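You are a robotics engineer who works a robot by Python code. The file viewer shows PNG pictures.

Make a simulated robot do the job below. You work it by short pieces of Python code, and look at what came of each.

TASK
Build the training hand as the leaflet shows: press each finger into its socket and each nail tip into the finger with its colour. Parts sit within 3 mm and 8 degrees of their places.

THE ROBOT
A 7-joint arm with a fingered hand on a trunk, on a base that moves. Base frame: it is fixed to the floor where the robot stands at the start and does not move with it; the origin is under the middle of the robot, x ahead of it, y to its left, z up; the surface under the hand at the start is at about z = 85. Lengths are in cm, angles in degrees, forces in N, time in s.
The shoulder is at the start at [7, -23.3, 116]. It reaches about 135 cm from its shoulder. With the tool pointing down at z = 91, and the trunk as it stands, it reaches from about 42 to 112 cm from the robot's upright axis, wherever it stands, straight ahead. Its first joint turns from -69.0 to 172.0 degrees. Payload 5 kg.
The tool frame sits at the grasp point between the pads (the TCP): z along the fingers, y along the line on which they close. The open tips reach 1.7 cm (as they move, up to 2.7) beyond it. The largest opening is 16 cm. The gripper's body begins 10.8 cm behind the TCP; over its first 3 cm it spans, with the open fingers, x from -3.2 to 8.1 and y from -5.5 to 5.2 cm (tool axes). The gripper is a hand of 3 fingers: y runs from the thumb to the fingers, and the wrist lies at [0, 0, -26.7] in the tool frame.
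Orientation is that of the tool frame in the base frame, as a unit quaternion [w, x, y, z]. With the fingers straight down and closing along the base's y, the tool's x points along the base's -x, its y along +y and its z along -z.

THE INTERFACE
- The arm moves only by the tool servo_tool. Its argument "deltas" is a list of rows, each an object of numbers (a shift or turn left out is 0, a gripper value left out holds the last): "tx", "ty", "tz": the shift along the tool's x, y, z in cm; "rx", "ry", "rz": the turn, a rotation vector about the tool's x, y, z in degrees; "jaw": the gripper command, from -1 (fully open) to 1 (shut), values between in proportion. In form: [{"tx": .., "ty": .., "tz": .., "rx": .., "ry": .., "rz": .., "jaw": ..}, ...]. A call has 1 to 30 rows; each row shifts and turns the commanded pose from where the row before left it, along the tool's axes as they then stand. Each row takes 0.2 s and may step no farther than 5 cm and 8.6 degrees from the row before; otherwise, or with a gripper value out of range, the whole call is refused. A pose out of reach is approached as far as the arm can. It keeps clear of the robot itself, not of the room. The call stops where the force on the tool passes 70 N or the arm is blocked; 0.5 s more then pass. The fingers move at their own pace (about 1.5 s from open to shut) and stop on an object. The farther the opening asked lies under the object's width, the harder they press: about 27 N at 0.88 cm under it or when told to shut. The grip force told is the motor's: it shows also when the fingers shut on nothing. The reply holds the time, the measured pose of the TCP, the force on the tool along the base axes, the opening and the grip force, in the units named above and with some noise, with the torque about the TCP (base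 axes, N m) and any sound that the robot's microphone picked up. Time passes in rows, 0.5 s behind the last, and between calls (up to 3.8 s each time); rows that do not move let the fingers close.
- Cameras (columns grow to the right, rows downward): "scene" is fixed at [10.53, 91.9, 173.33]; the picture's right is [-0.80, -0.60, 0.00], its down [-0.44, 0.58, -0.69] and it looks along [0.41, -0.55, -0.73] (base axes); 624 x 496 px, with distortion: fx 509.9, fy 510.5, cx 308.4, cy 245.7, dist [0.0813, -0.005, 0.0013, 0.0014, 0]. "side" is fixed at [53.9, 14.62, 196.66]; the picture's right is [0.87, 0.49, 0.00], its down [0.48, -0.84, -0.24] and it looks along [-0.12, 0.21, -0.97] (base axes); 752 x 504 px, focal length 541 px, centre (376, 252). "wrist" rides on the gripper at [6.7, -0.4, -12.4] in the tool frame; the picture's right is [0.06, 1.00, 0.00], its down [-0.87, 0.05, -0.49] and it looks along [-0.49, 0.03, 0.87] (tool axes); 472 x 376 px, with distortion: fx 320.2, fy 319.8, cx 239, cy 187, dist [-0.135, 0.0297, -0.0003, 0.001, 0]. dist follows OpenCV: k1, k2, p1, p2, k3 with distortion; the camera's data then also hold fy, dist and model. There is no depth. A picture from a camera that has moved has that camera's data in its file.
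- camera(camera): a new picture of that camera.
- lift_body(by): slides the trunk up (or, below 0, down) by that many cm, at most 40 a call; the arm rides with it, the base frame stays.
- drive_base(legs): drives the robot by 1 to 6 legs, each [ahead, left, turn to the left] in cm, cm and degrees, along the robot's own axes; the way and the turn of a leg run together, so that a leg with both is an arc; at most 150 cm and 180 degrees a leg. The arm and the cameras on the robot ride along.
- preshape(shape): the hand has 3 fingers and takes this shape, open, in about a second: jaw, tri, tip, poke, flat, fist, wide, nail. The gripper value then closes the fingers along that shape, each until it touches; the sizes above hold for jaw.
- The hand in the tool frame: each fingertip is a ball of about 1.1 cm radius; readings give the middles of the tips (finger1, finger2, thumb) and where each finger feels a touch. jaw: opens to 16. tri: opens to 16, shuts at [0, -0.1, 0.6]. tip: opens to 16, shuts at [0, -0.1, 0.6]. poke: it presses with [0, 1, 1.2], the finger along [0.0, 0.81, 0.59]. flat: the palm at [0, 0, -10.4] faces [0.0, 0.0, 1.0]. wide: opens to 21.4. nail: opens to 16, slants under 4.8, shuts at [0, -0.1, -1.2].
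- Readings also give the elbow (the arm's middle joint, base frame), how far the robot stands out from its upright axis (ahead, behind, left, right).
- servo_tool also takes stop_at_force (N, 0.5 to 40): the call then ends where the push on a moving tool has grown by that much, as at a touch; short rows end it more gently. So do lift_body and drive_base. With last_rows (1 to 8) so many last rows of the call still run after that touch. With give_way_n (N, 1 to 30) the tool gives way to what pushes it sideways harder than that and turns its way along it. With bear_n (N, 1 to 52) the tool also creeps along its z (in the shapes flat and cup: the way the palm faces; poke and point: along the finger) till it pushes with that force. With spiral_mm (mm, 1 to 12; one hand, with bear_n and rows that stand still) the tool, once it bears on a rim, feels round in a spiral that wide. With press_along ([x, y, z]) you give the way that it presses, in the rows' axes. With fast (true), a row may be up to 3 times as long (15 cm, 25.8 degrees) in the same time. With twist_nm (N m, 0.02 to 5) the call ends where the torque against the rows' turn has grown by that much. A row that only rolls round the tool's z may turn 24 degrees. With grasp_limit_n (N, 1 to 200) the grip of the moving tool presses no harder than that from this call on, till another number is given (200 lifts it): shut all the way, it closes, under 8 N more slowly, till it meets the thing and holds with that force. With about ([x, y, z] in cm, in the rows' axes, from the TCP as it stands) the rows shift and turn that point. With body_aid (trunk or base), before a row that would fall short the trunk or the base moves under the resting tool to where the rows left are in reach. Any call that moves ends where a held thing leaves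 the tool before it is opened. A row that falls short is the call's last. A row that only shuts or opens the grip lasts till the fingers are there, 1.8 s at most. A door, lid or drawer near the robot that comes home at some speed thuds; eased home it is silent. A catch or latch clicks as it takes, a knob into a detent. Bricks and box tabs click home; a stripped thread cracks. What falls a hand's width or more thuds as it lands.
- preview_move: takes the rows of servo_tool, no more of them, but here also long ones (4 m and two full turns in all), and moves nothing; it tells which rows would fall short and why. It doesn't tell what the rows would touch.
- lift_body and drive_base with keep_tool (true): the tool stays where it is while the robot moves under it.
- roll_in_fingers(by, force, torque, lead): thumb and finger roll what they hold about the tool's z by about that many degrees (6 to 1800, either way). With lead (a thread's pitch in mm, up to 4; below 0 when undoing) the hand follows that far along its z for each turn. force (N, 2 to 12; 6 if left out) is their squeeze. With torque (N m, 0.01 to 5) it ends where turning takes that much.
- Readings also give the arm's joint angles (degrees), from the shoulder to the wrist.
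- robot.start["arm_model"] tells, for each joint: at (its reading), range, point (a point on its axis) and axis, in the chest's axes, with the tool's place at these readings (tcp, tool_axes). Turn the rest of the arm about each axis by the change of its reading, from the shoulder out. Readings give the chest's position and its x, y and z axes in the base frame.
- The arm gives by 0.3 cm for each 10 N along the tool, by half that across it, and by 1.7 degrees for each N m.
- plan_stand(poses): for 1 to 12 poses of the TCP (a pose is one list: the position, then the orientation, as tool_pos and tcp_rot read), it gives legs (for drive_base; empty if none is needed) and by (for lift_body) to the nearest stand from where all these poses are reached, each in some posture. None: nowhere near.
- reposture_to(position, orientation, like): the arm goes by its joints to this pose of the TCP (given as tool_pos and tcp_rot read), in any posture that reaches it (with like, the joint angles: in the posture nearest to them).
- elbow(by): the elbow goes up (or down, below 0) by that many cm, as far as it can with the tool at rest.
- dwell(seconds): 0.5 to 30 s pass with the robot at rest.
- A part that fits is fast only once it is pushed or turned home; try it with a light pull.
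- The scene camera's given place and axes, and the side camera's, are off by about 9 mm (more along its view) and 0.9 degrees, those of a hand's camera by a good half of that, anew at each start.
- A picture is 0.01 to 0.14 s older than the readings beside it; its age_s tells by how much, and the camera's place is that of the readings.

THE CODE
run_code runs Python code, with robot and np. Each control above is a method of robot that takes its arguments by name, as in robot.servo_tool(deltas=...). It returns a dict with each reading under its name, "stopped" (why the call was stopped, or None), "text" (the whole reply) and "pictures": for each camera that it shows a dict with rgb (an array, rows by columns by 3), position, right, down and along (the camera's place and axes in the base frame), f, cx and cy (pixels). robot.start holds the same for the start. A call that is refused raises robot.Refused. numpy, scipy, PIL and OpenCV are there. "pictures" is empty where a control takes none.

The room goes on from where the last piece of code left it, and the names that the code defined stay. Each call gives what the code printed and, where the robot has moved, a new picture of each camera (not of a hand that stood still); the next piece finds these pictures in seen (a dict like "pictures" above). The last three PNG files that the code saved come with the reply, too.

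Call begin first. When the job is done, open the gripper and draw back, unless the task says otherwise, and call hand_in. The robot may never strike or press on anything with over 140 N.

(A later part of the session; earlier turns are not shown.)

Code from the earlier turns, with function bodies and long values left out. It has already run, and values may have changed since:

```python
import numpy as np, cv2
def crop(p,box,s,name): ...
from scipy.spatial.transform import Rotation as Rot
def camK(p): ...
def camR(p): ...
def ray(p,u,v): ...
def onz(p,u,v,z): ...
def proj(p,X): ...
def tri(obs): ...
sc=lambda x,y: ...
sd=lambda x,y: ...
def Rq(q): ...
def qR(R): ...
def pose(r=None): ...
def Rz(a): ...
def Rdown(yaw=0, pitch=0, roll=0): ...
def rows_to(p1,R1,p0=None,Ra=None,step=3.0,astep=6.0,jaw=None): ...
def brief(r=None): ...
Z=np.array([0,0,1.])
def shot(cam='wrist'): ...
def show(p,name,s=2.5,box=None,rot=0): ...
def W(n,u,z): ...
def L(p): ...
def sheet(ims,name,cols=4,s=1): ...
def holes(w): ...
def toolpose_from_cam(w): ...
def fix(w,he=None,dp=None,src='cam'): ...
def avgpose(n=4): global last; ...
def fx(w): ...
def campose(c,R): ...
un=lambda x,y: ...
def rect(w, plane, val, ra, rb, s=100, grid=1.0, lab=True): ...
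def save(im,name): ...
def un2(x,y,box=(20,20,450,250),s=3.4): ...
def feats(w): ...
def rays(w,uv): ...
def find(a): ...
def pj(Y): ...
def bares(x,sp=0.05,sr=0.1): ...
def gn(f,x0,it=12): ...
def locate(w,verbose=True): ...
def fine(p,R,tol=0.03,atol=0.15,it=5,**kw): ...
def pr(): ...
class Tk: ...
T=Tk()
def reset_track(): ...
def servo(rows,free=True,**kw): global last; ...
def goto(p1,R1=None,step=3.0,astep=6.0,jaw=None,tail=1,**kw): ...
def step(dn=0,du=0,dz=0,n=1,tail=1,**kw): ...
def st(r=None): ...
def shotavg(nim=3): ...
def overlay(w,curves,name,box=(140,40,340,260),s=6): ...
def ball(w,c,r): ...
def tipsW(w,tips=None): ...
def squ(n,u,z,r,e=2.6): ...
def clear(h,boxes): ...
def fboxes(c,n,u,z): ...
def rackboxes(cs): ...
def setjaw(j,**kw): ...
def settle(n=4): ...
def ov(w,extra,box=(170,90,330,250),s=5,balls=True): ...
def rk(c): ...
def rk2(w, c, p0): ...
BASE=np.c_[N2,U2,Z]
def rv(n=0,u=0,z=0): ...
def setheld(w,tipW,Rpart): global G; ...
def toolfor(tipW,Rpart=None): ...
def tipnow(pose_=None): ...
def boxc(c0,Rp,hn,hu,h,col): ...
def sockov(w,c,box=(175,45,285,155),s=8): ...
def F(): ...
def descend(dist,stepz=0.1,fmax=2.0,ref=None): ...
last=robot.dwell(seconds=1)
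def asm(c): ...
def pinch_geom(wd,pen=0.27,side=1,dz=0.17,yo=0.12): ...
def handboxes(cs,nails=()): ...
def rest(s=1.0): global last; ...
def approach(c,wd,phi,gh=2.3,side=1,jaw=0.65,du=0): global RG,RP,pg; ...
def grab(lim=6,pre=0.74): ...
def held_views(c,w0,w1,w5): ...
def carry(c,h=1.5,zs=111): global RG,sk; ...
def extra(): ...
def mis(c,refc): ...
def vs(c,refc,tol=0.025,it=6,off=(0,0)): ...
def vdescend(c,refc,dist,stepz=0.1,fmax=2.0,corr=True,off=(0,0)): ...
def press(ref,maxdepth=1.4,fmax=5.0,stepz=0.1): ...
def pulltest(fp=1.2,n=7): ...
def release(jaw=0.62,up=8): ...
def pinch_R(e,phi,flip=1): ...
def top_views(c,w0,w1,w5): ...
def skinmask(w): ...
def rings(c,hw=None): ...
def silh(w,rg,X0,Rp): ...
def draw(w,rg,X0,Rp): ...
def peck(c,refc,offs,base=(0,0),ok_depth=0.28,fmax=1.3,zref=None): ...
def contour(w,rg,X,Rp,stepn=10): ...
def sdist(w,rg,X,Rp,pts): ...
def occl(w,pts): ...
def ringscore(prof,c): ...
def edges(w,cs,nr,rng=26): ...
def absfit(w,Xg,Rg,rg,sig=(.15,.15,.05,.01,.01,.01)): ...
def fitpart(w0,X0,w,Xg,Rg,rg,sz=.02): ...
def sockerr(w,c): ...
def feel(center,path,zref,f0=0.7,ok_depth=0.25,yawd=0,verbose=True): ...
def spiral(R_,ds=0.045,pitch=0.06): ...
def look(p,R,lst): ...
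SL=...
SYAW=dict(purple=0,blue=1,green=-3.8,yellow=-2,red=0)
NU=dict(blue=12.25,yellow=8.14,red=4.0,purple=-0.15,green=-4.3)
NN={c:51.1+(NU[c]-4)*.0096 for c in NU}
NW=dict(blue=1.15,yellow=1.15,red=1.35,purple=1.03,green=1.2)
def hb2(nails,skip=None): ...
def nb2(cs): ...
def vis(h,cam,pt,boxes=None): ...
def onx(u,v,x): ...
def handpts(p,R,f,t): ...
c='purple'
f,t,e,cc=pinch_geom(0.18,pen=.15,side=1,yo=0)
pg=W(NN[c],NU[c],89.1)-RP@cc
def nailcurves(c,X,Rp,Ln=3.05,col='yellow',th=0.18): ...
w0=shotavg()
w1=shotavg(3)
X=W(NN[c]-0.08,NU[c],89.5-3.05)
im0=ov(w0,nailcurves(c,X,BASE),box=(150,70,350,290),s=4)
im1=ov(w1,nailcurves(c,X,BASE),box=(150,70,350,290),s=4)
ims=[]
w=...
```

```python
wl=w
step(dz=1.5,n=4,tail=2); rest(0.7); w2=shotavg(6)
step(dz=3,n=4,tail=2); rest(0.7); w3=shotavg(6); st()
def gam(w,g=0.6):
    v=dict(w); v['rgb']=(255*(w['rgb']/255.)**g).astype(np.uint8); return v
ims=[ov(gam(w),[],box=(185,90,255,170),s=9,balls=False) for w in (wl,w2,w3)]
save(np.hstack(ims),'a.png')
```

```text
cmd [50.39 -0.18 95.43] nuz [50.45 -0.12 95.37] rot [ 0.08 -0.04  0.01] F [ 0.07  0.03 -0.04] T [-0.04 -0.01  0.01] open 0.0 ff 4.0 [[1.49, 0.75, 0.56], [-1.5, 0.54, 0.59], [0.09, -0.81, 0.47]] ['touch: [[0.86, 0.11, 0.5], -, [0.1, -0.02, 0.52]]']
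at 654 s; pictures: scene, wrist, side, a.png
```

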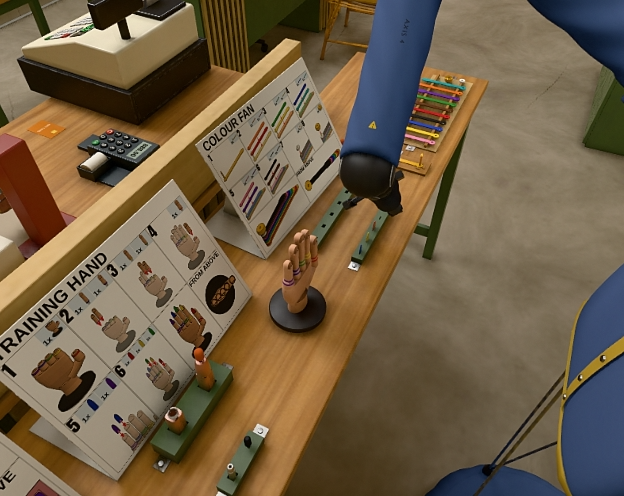

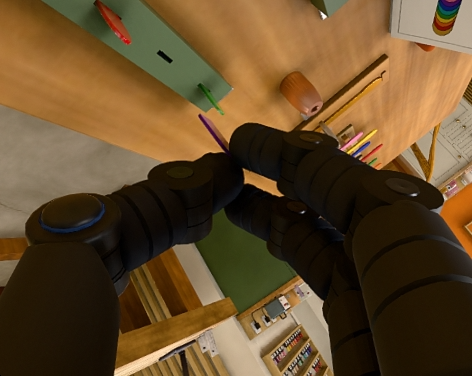

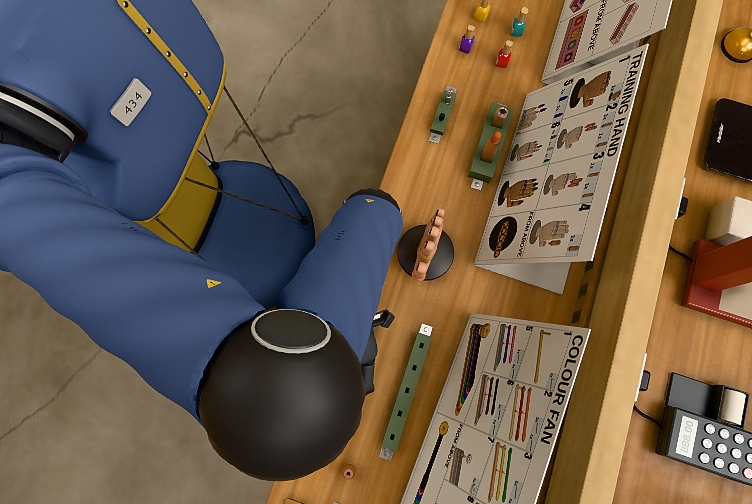

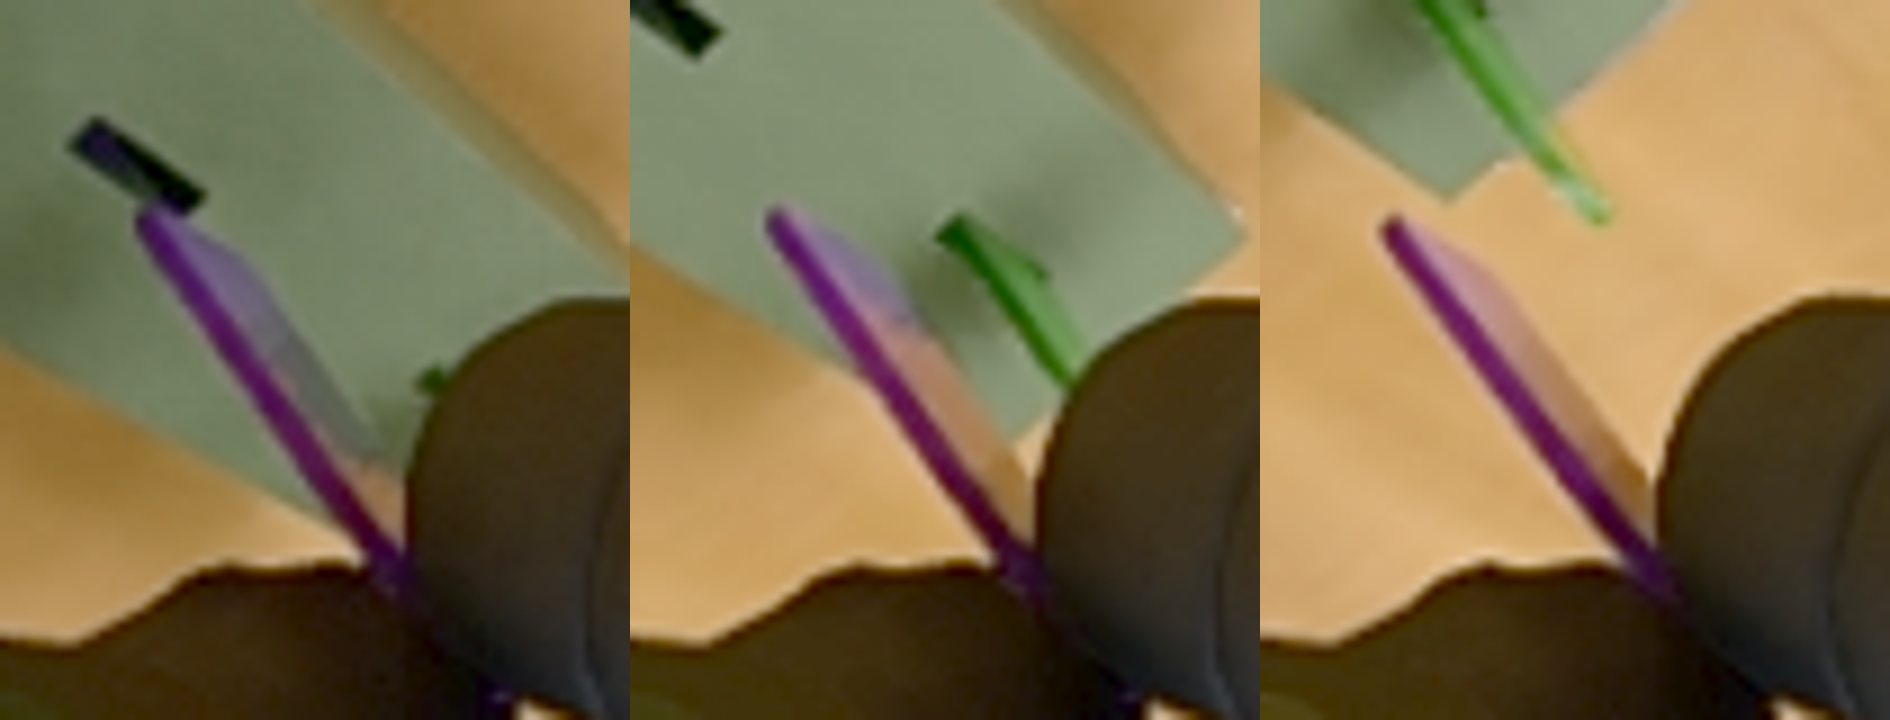

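```python
rest(3); w4=shotavg(6); st()
from scipy.optimize import least_squares
G0=(G[0].copy(),G[1].copy())
def fitnail(w,c,near,far,edge,P0,Rp0,th=0.14,L0=2.75,verbose=True):
    # P0: pinch point on the nail's axis (base), Rp0 prior orientation
    h=NW[c]/2
    def mk(x):
        Rp=Rp0@Rot.from_rotvec(x[:3],degrees=True).as_matrix()
        Xb=P0+Rp@np.array([x[3],x[4],-x[5]]); return Xb,Rp
    def res(x):
        Xb,Rp=mk(x)
        q=proj(w,Xb+np.array([[0,h,0],[th/2*far[2],-h,0],[0,h,1.5]])@Rp.T)
        d=q[2]-q[0]; d/=np.linalg.norm(d); nrm=np.array([-d[1],d[0]])
        return np.r_[(q[0]-near)/0.4,(q[1]-far[:2])/0.7,((np.array(edge)-q[0])@nrm)/0.3,x[0]/1.5,x[1]/5,x[2]/8,x[3]/0.05,x[4]/0.06,(x[5]-L0)/0.3]
    s=least_squares(res,[0,0,0,0,0,L0])
    if verbose: print('fit',np.round(s.x,2),np.round(s.fun,1))
    return mk(s.x)+(s.x,)
p_,R_=w4['tool']; Xn,Rn=tipnow(w4['tool']); P0=Xn+Rn[:,2]*2.6
print(R_.T@(P0-p_))
ims=[ov(gam(w),[],box=(185,90,255,170),s=9,balls=False) for w in (w3,w4)]
Xb,Rp,x=fitnail(w4,c,(199.8,114.7),(211.7,121.7,1),(229.4,155),P0,Rn)
ims.append(ov(gam(w4),nailcurves(c,Xb,Rp,Ln=x[5]+0.4,th=0.14),box=(185,90,255,170),s=9,balls=True))
save(np.hstack(ims),'a.png')
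```

```text
cmd [50.39 -0.18 95.43] nuz [50.46 -0.11 95.36] rot [ 0.08 -0.04  0.01] F [ 0.06 -0.06  0.03] T [ 0.    0.02 -0.03] open 0.0 ff 3.8 [[1.49, 0.75, 0.56], [-1.5, 0.54, 0.59], [0.09, -0.81, 0.47]] ['touch: [[0.92, 0.11, 0.56], -, [0.1, -0.08, 0.44]]']
[0.77 0.03 0.51]
fit [-0.14  1.52 -1.9   0.02 -0.    2.77] [ 0.2  0.1 -0.2 -0.1 -0.1 -0.1  0.3 -0.2  0.3 -0.   0.1]
at 657 s; pictures: scene, wrist, side, a.png
```

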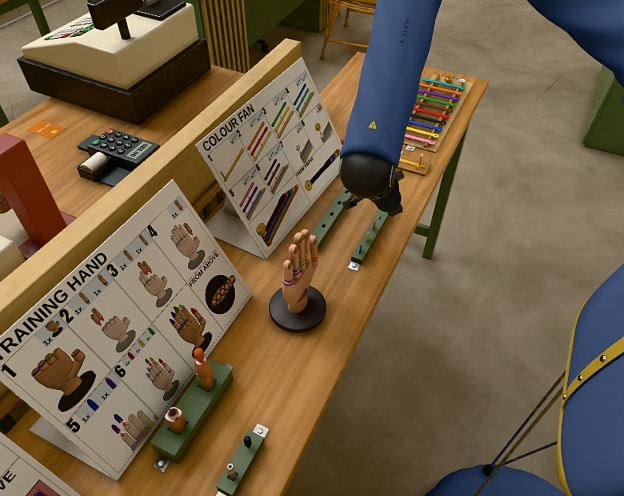

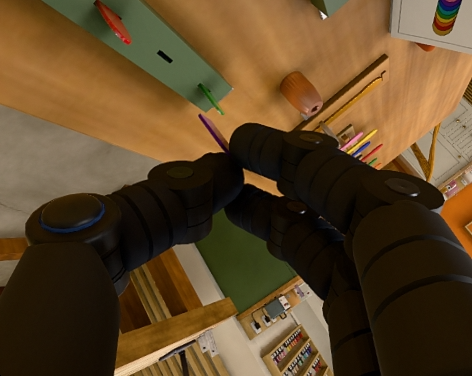

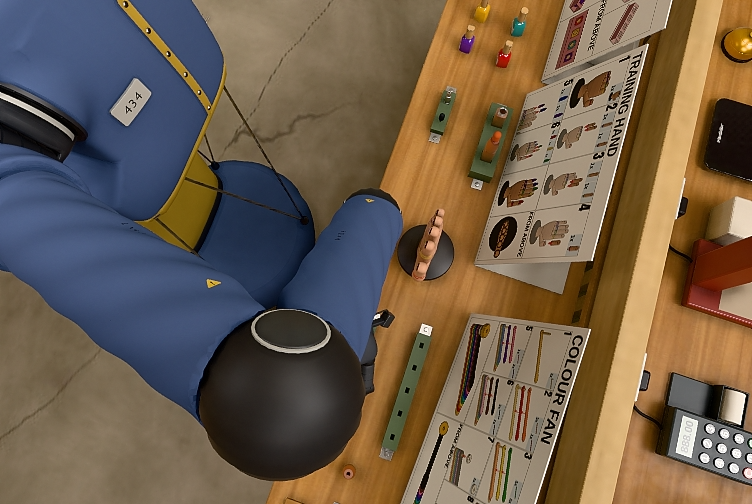

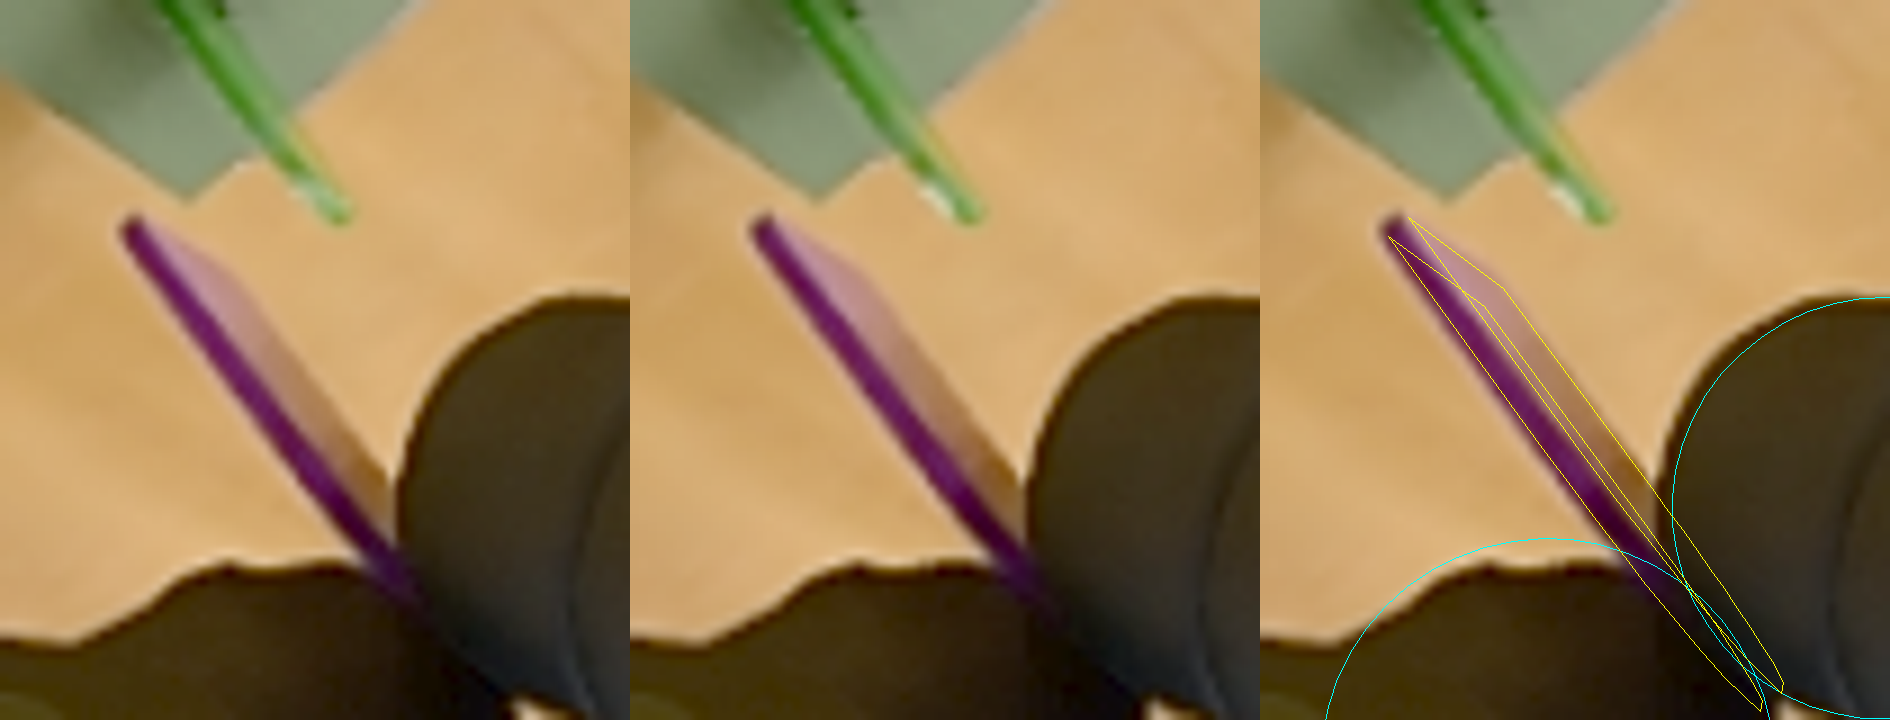

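```python
Xb,Rp,x=fitnail(w4,c,(199.3,114.3),(211.0,121.0,1),(228.9,154.5),P0,Rn)
setheld(w4,Xb,Rp); G4=(G[0].copy(),G[1].copy())
def Rslot(c): return rv(0,0,SYAW[c])@BASE
for dz in (3,1.5,0.5,0,-0.3,-0.6):
    p,R=toolfor(W(*SL[c])+dz*Z,Rslot(c))
    print(dz,L(p),clear(handpts(p,R,f,t),hb2([]))[:4])
p,R=toolfor(W(*SL[c])+4.5*Z,Rslot(c))
n0,u0,z0=L(T.p)
path=[(W(n0,u0,112),T.R),(W(L(p)[0],L(p)[1],112),R),(p,R),toolfor(W(*SL[c])-0.6*Z,Rslot(c))]
rows=[];pp,RR=T.p,T.R
for a,b in path:
    rows+=rows_to(a,b,pp,RR,step=5,astep=8); pp,RR=a,b
print(robot.preview_move(deltas=rows)['text'])
```

```text
fit [ 0.15  1.55 -1.73  0.01 -0.    2.81] [ 0.  -0.1  0.   0.1 -0.1  0.1  0.3 -0.2  0.3 -0.   0.2]
3 [ 56.36  35.34 109.12] [(1.93, 'f1', 'blue_up'), (1.96, 'th', 'blue_up'), (2.72, 'f2', 'green_up'), (2.93, 'th', 'green_up')]
1.5 [ 56.36  35.34 107.62] [(0.76, 'f1', 'blue_up'), (0.91, 'th', 'blue_up'), (1.66, 'f2', 'blue_up'), (1.66, 'f2', 'green_up')]
0.5 [ 56.36  35.34 106.62] [(0.38, 'f1', 'blue_up'), (0.63, 'th', 'blue_up'), (0.8, 'f2', 'blue_up'), (0.92, 'th', 'blue_lo')]
0 [ 56.36  35.34 106.12] [(0.38, 'f1', 'blue_up'), (0.43, 'f2', 'blue_up'), (0.48, 'f1', 'purple_up'), (0.63, 'th', 'blue_lo')]
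-0.3 [ 56.36  35.34 105.82] [(0.18, 'f1', 'purple_up'), (0.25, 'f2', 'blue_up'), (0.38, 'f1', 'blue_up'), (0.5, 'th', 'blue_lo')]
-0.6 [ 56.36  35.34 105.52] [(-0.12, 'f1', 'purple_up'), (0.11, 'f2', 'blue_up'), (0.36, 'th', 'purple_up'), (0.38, 'f1', 'blue_up')]
every row is in reach
fingertips at the last pose, as now bent (base frame): [[50.1, 45.9, 104.8], [48.3, 43.9, 106.1], [48.0, 45.4, 104.8]]
at 657 s; pictures: scene, wrist, side
```

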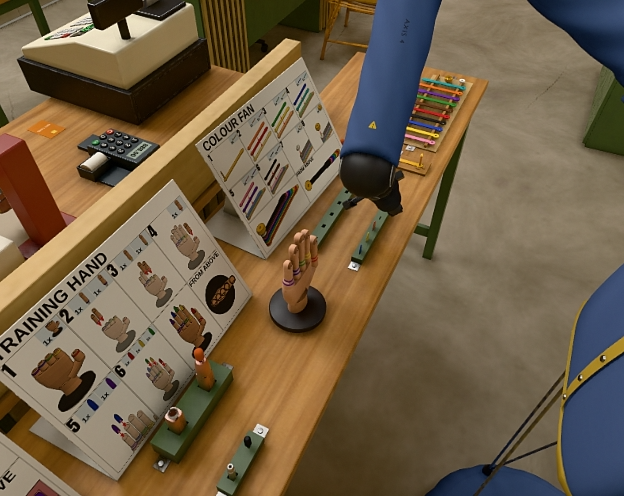

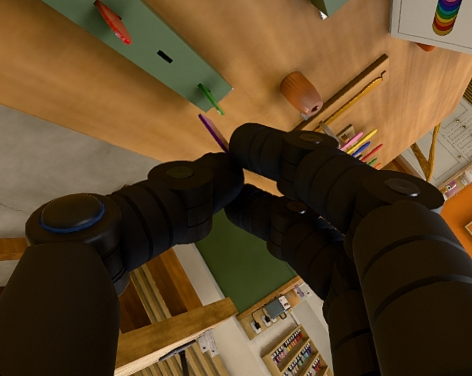

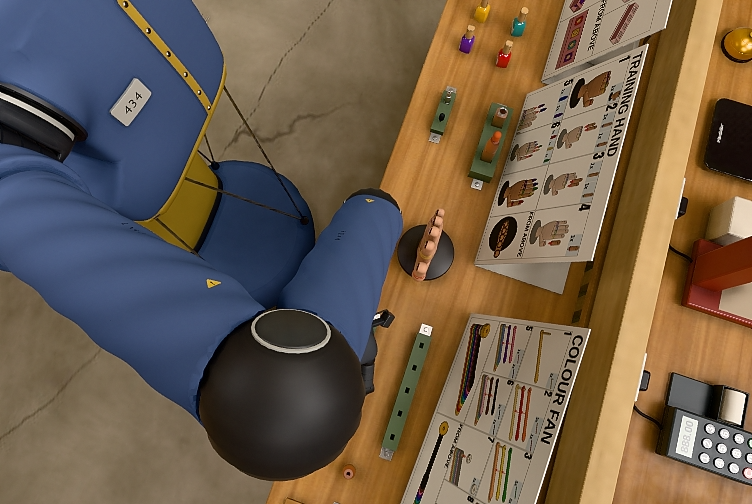

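```python
goto(*path[0],step=2.0); goto(*path[1],step=2.0); goto(*path[2],step=1.0); settle(4)
goto(*toolfor(W(*SL[c])+W(-0.1,0,2.5),Rslot(c)),step=0.7); rest(1); st(); brief()
def slotc(c,col='lime',th=0.22):
    h=NW[c]/2+0.025; R=Rslot(c); S=W(*SL[c])
    a=S+np.array([[-th/2,-h,0],[th/2,-h,0],[th/2,h,0],[-th/2,h,0],[-th/2,-h,0]])@R.T
    return [(a,col)]
w=shotavg(5); Xn,Rn=tipnow(w['tool'])
save(np.hstack([ov(gam(w,.7),[],box=(150,50,270,180),s=7,balls=False),ov(gam(w,.7),nailcurves(c,Xn,Rn,Ln=3.2,th=0.14)+slotc(c),box=(150,50,270,180),s=7,balls=False)]),'a.png')
```

```text
cmd [ 56.27  35.32 108.62] nuz [ 56.28  35.21 108.61] rot [-0.04 -1.62  1.89] F [ 0.15  0.05 -0.23] T [ 0.04 -0.01  0.  ] open 0.0 ff 4.2 [[1.49, 0.75, 0.56], [-1.5, 0.54, 0.59], [0.09, -0.81, 0.47]] ['touch: [[0.89, 0.1, 0.5], -, [0.2, -0.07, 0.58]]']
t 670.2 pos [ 48.53  45.3  108.61] yaw/pitch/roll [-130.23   26.52   38.35] F [0.2, 0.0, 0.0] T [0.04, 0.0, 0.0] open 0.0 ff 4.2 J [132.5, -17.0, -131.9, 106.4, -79.8, 33.9, -133.2]
at 670 s; pictures: scene, wrist, side, a.png
```

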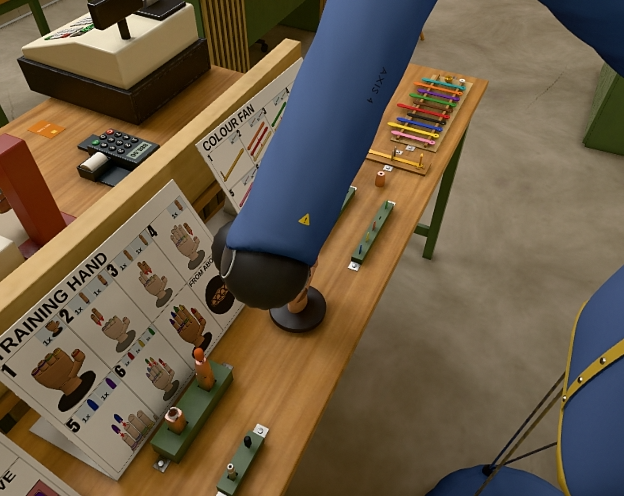

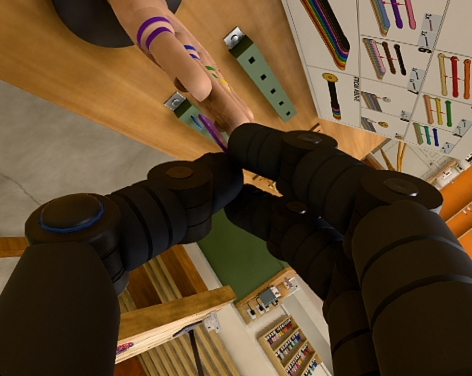

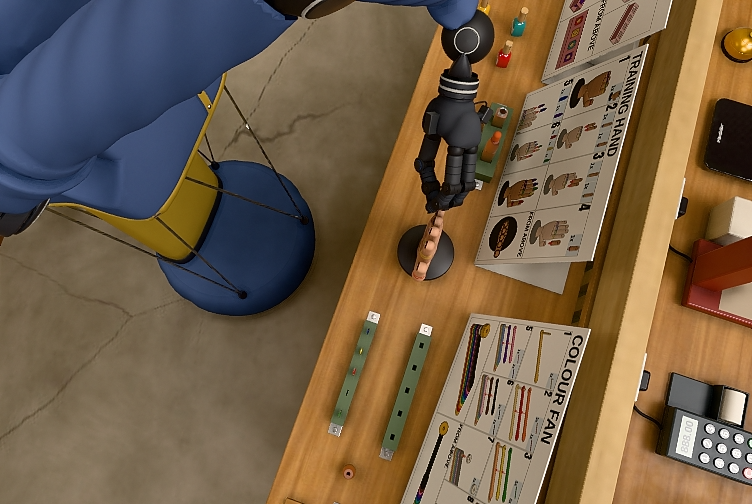

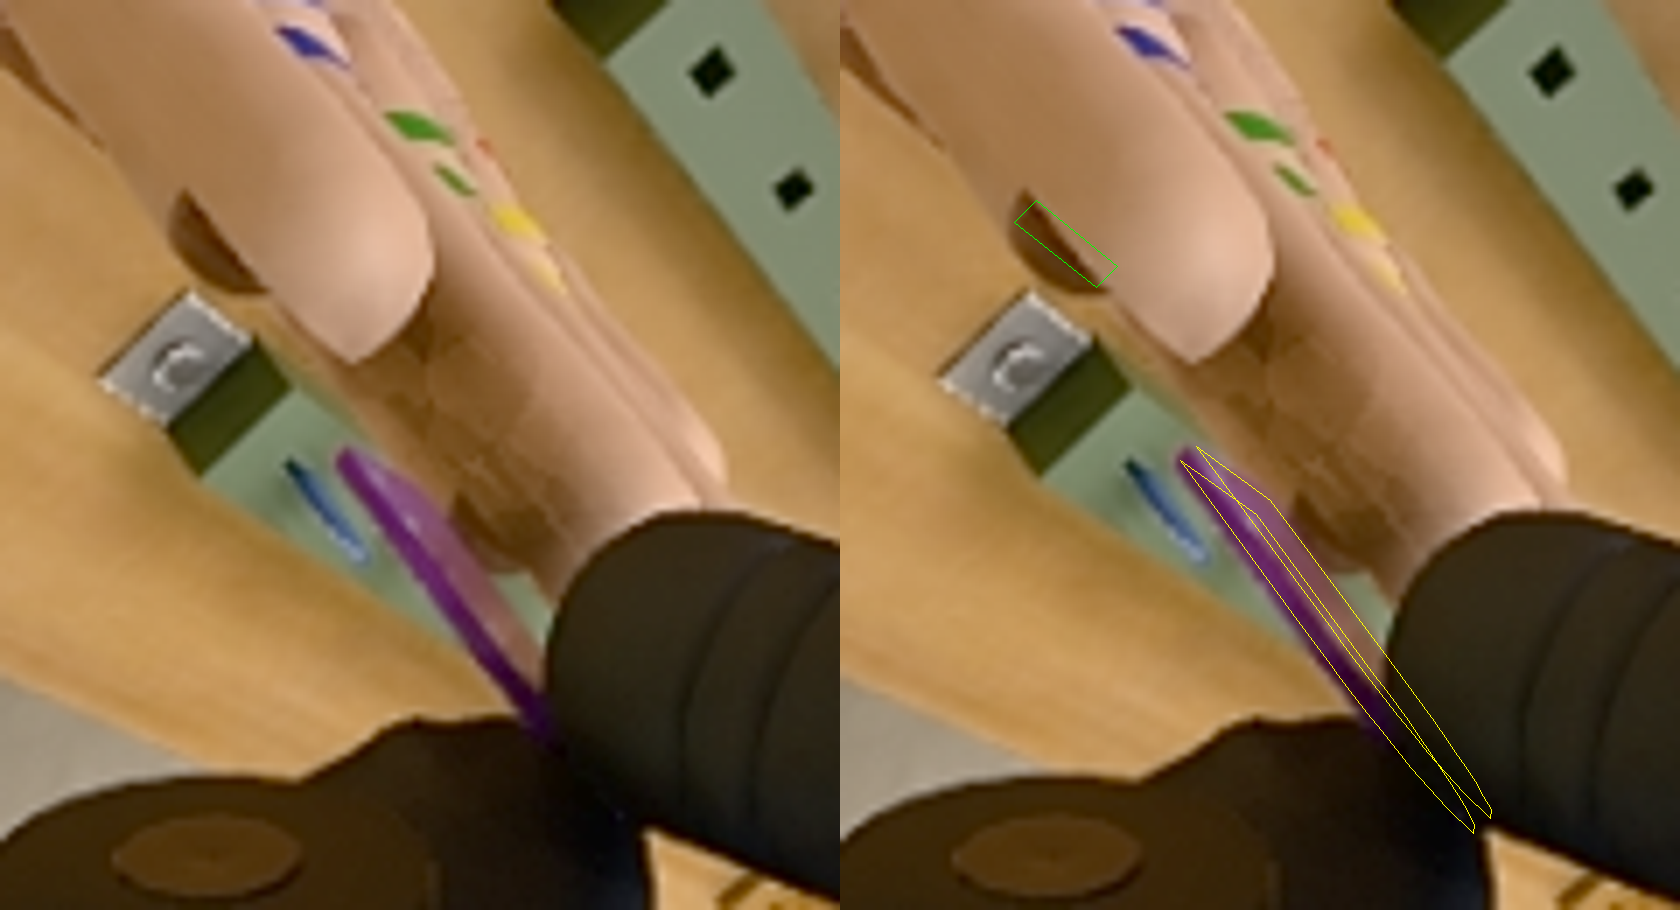

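```python
def view(w,box=(175,85,245,165),s=10,g=.7):
    Xn,Rn=tipnow(w['tool'])
    return np.hstack([ov(gam(w,g),[],box=box,s=s,balls=False),ov(gam(w,g),nailcurves(c,Xn,Rn,Ln=3.2,th=0.14)+slotc(c),box=box,s=s,balls=False)])
wA=w
goto(*toolfor(W(*SL[c])+W(-0.15,0,1.6),Rslot(c)),step=0.5); rest(.5); print(F()); wB=shotavg(4)
goto(*toolfor(W(*SL[c])+W(-0.15,0,0.5),Rslot(c)),step=0.3,stop_at_force=2); rest(1); st(); wC=shotavg(6)
save(view(wB,box=(165,75,245,165)),'a.png'); save(view(wC),'b.png')
```

```text
[0.33 0.31 0.1 ]
cmd [ 56.22  35.35 106.63] nuz [ 56.29  35.35 106.66] rot [-0.04 -1.62  1.89] F [-0.09 -0.01  0.24] T [ 0.02 -0.02  0.02] open 0.0 ff 4.1 [[1.45, 0.62, 0.54], [-1.5, 0.54, 0.59], [0.09, -0.81, 0.47]] ['touch: [[0.87, 0.12, 0.52], -, [0.2, -0.12, 0.46]]']
at 674 s; pictures: scene, wrist, side, a.png, b.png
```

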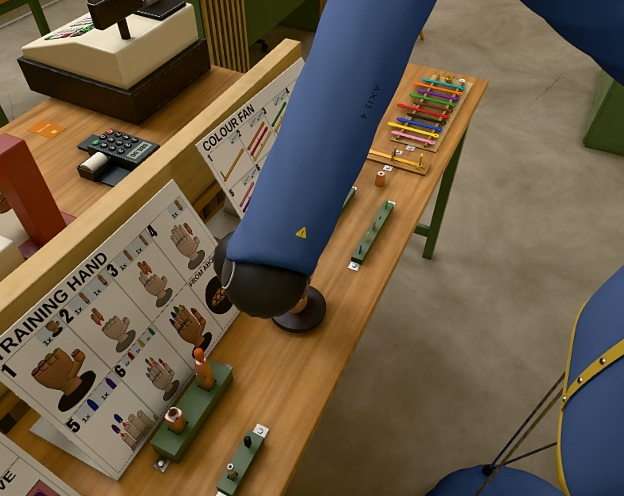

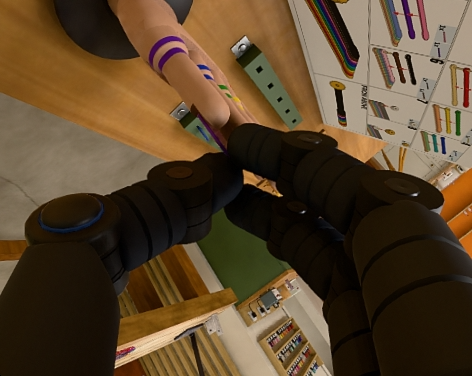

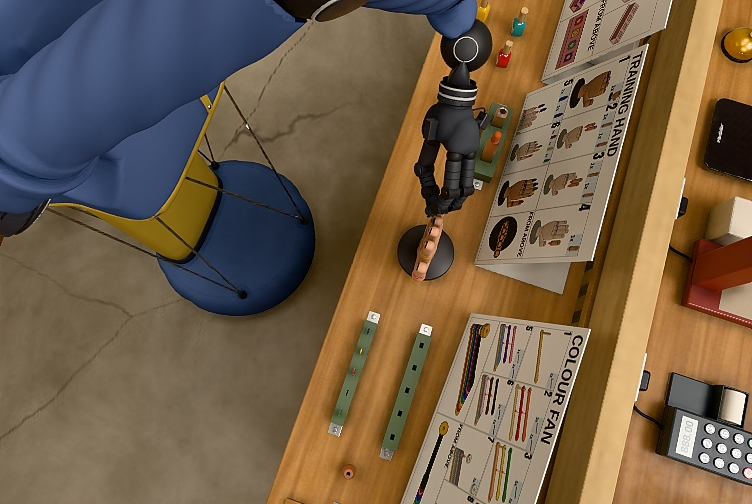

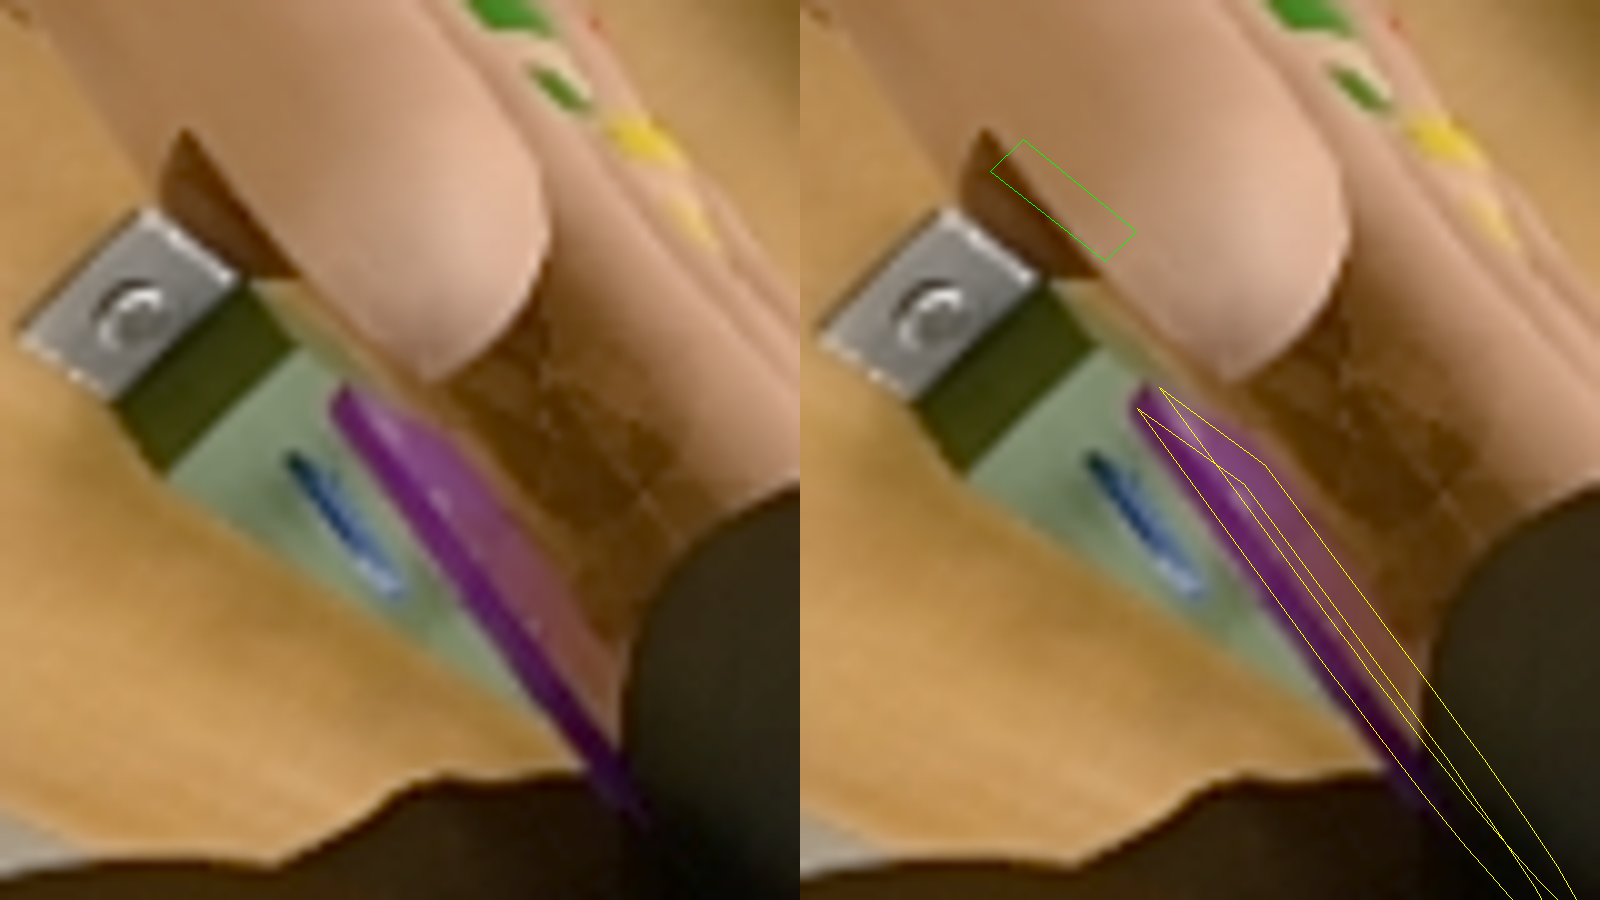

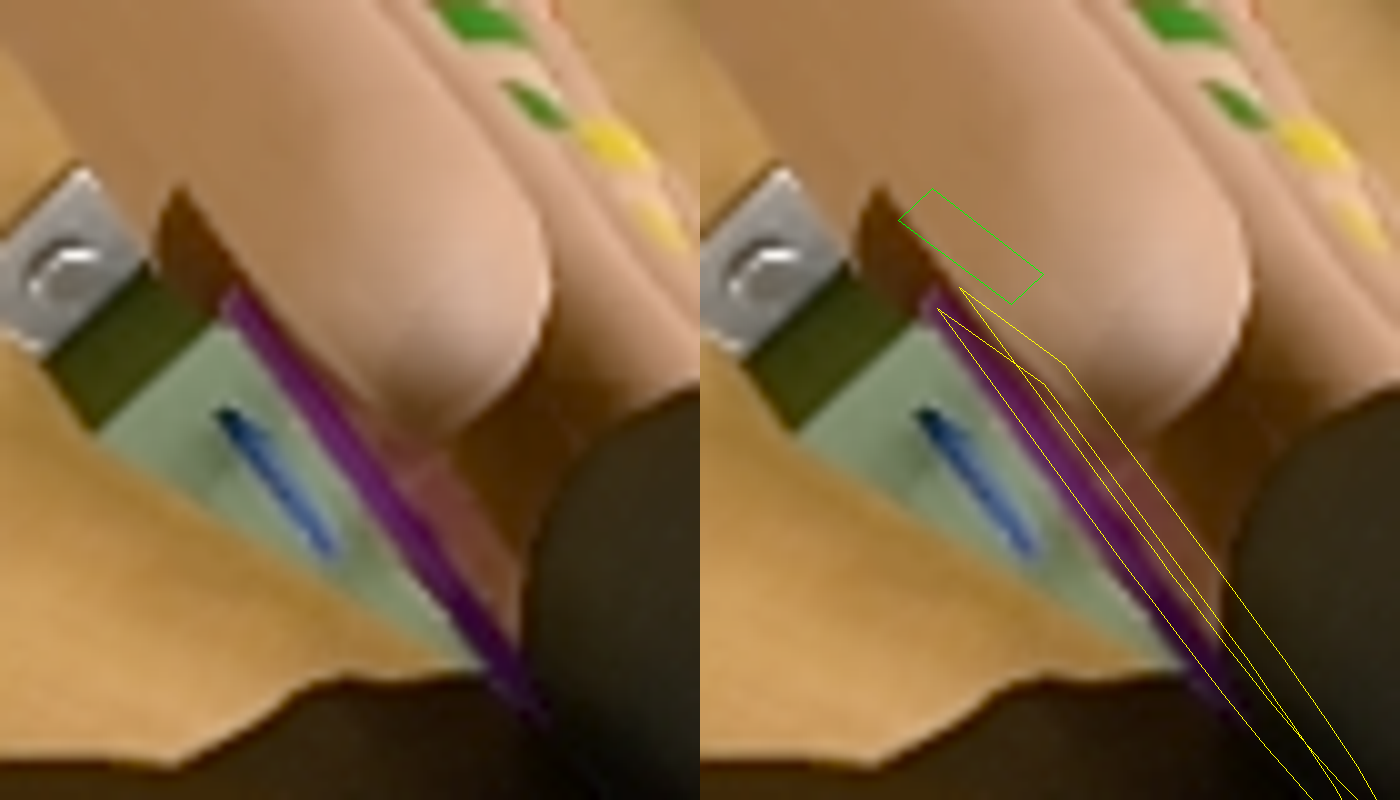

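```python
def depth(): return SL[c][2]-L(tipnow()[0])[2]
def crop(w,box=(183,95,233,150),s=9,g=.55,txt=None):
    a=(255*(w['rgb'][box[1]:box[3],box[0]:box[2]]/255.)**g).astype(np.uint8)
    a=cv2.resize(a,None,fx=s,fy=s,interpolation=cv2.INTER_CUBIC)
    if txt: cv2.putText(a,txt,(5,20),cv2.FONT_HERSHEY_SIMPLEX,.6,(255,255,255),2)
    return a
def grid(ims,nc=4):
    ims=list(ims)
    while len(ims)%nc: ims.append(np.zeros_like(ims[0]))
    return np.vstack([np.hstack(ims[i:i+nc]) for i in range(0,len(ims),nc)])
ims=[crop(wC,txt='%.2f'%depth())]
for dz in (0.2,0.12,0.1,0.08,0.08,0.08,0.08):
    step(dz=-dz,tail=4,free=False); f_=F(); print('%.2f'%depth(),f_,last['fingertips'],extra())
    w=shotavg(3); ims.append(crop(w,txt='%.2f F%.1f'%(depth(),f_[2])))
    if f_[2]>0.7: break
save(grid(ims),'a.png')
```

```text
-0.31 [ 0.23  0.16 -0.3 ] [[1.45, 0.62, 0.54], [-1.5, 0.54, 0.59], [0.09, -0.81, 0.47]] []
-0.19 [ 0.05  0.27 -0.24] [[1.45, 0.62, 0.54], [-1.5, 0.54, 0.59], [0.09, -0.81, 0.47]] []
-0.09 [ 0.26 -0.12 -0.08] [[1.45, 0.62, 0.54], [-1.5, 0.54, 0.59], [0.09, -0.81, 0.47]] []
-0.01 [-0.2  -0.12  0.28] [[1.47, 0.71, 0.64], [-1.5, 0.54, 0.59], [0.09, -0.81, 0.47]] []
0.07 [0.3  0.   0.16] [[1.47, 0.71, 0.64], [-1.5, 0.54, 0.59], [0.09, -0.81, 0.47]] []
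0.15 [ 0.13 -0.15  0.11] [[1.47, 0.71, 0.64], [-1.5, 0.54, 0.59], [-0.02, -0.67, 0.4]] []
0.23 [ 0.24 -0.05  0.3 ] [[1.47, 0.71, 0.64], [-1.5, 0.54, 0.59], [-0.02, -0.67, 0.4]] []
at 681 s; pictures: scene, wrist, side, a.png
```

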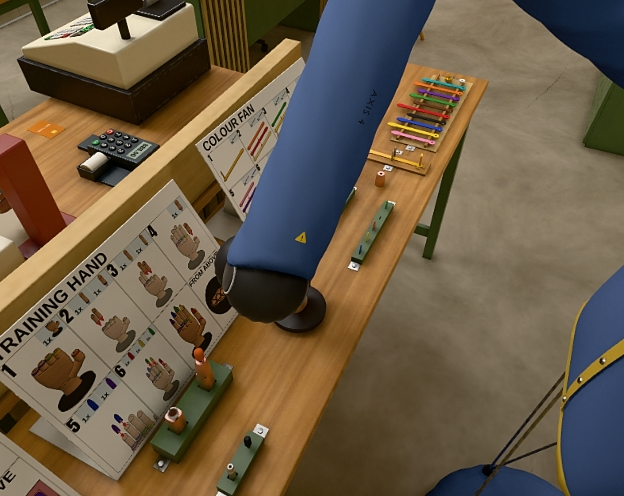

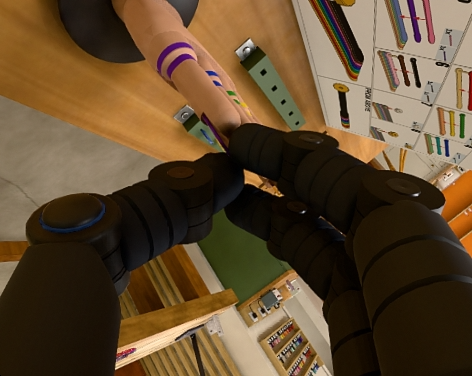

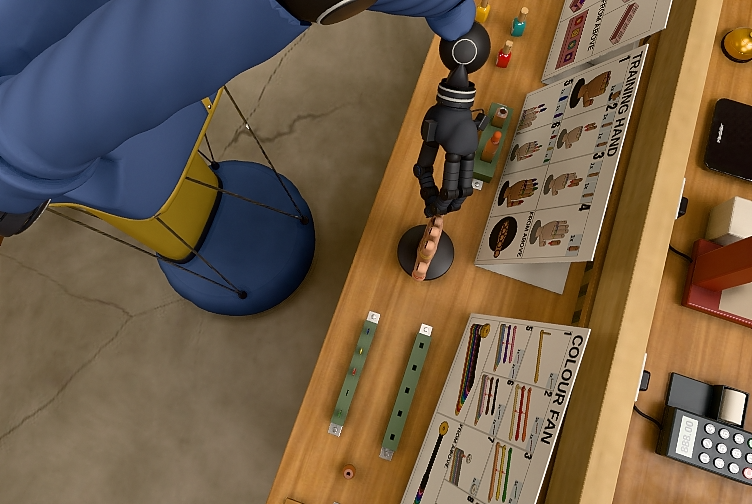

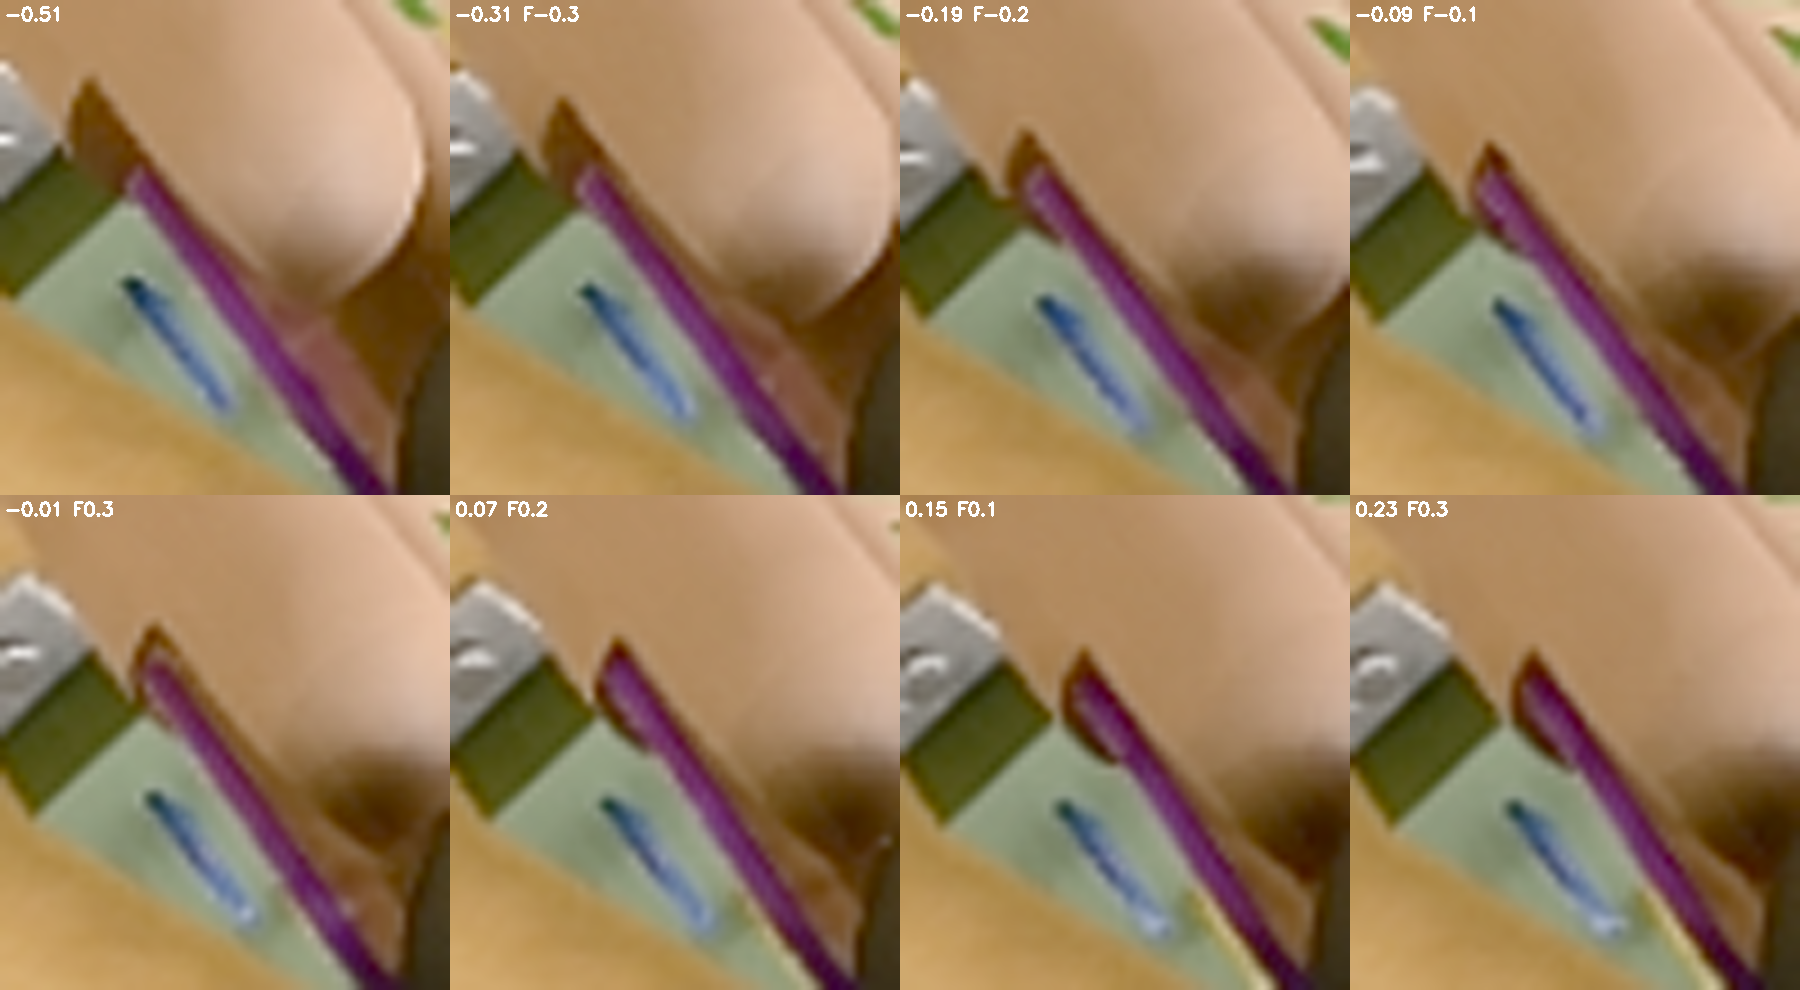

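```python
w=shotavg(10); ims=[crop(w,box=(190,103,250,183),s=10,txt='%.2f'%depth())]
for dz in (0.08,0.08):
    step(dz=-dz,tail=5,free=False); f_=F(); print('%.2f'%depth(),f_,last['fingertips'],extra())
    w=shotavg(8); ims.append(crop(w,box=(190,103,250,183),s=10,txt='%.2f F%.1f'%(depth(),f_[2])))
    if f_[2]>1.5: break
st()
save(grid(ims,3),'a.png')
```

```text
0.31 [ 0.03 -0.28  0.24] [[1.47, 0.71, 0.64], [-1.5, 0.54, 0.59], [-0.02, -0.67, 0.4]] []
0.39 [ 0.35 -0.01 -0.38] [[1.47, 0.71, 0.64], [-1.5, 0.54, 0.59], [-0.02, -0.67, 0.4]] []
cmd [ 56.22  35.35 105.73] nuz [ 56.17  35.43 105.77] rot [-0.04 -1.62  1.89] F [ 0.35 -0.01 -0.38] T [ 0.02  0.02 -0.01] open 0.0 ff 4.3 [[1.47, 0.71, 0.64], [-1.5, 0.54, 0.59], [-0.02, -0.67, 0.4]] ['touch: [[0.89, 0.05, 0.52], -, [0.05, 0.07, 0.51]]']
at 684 s; pictures: scene, wrist, side, a.png
```

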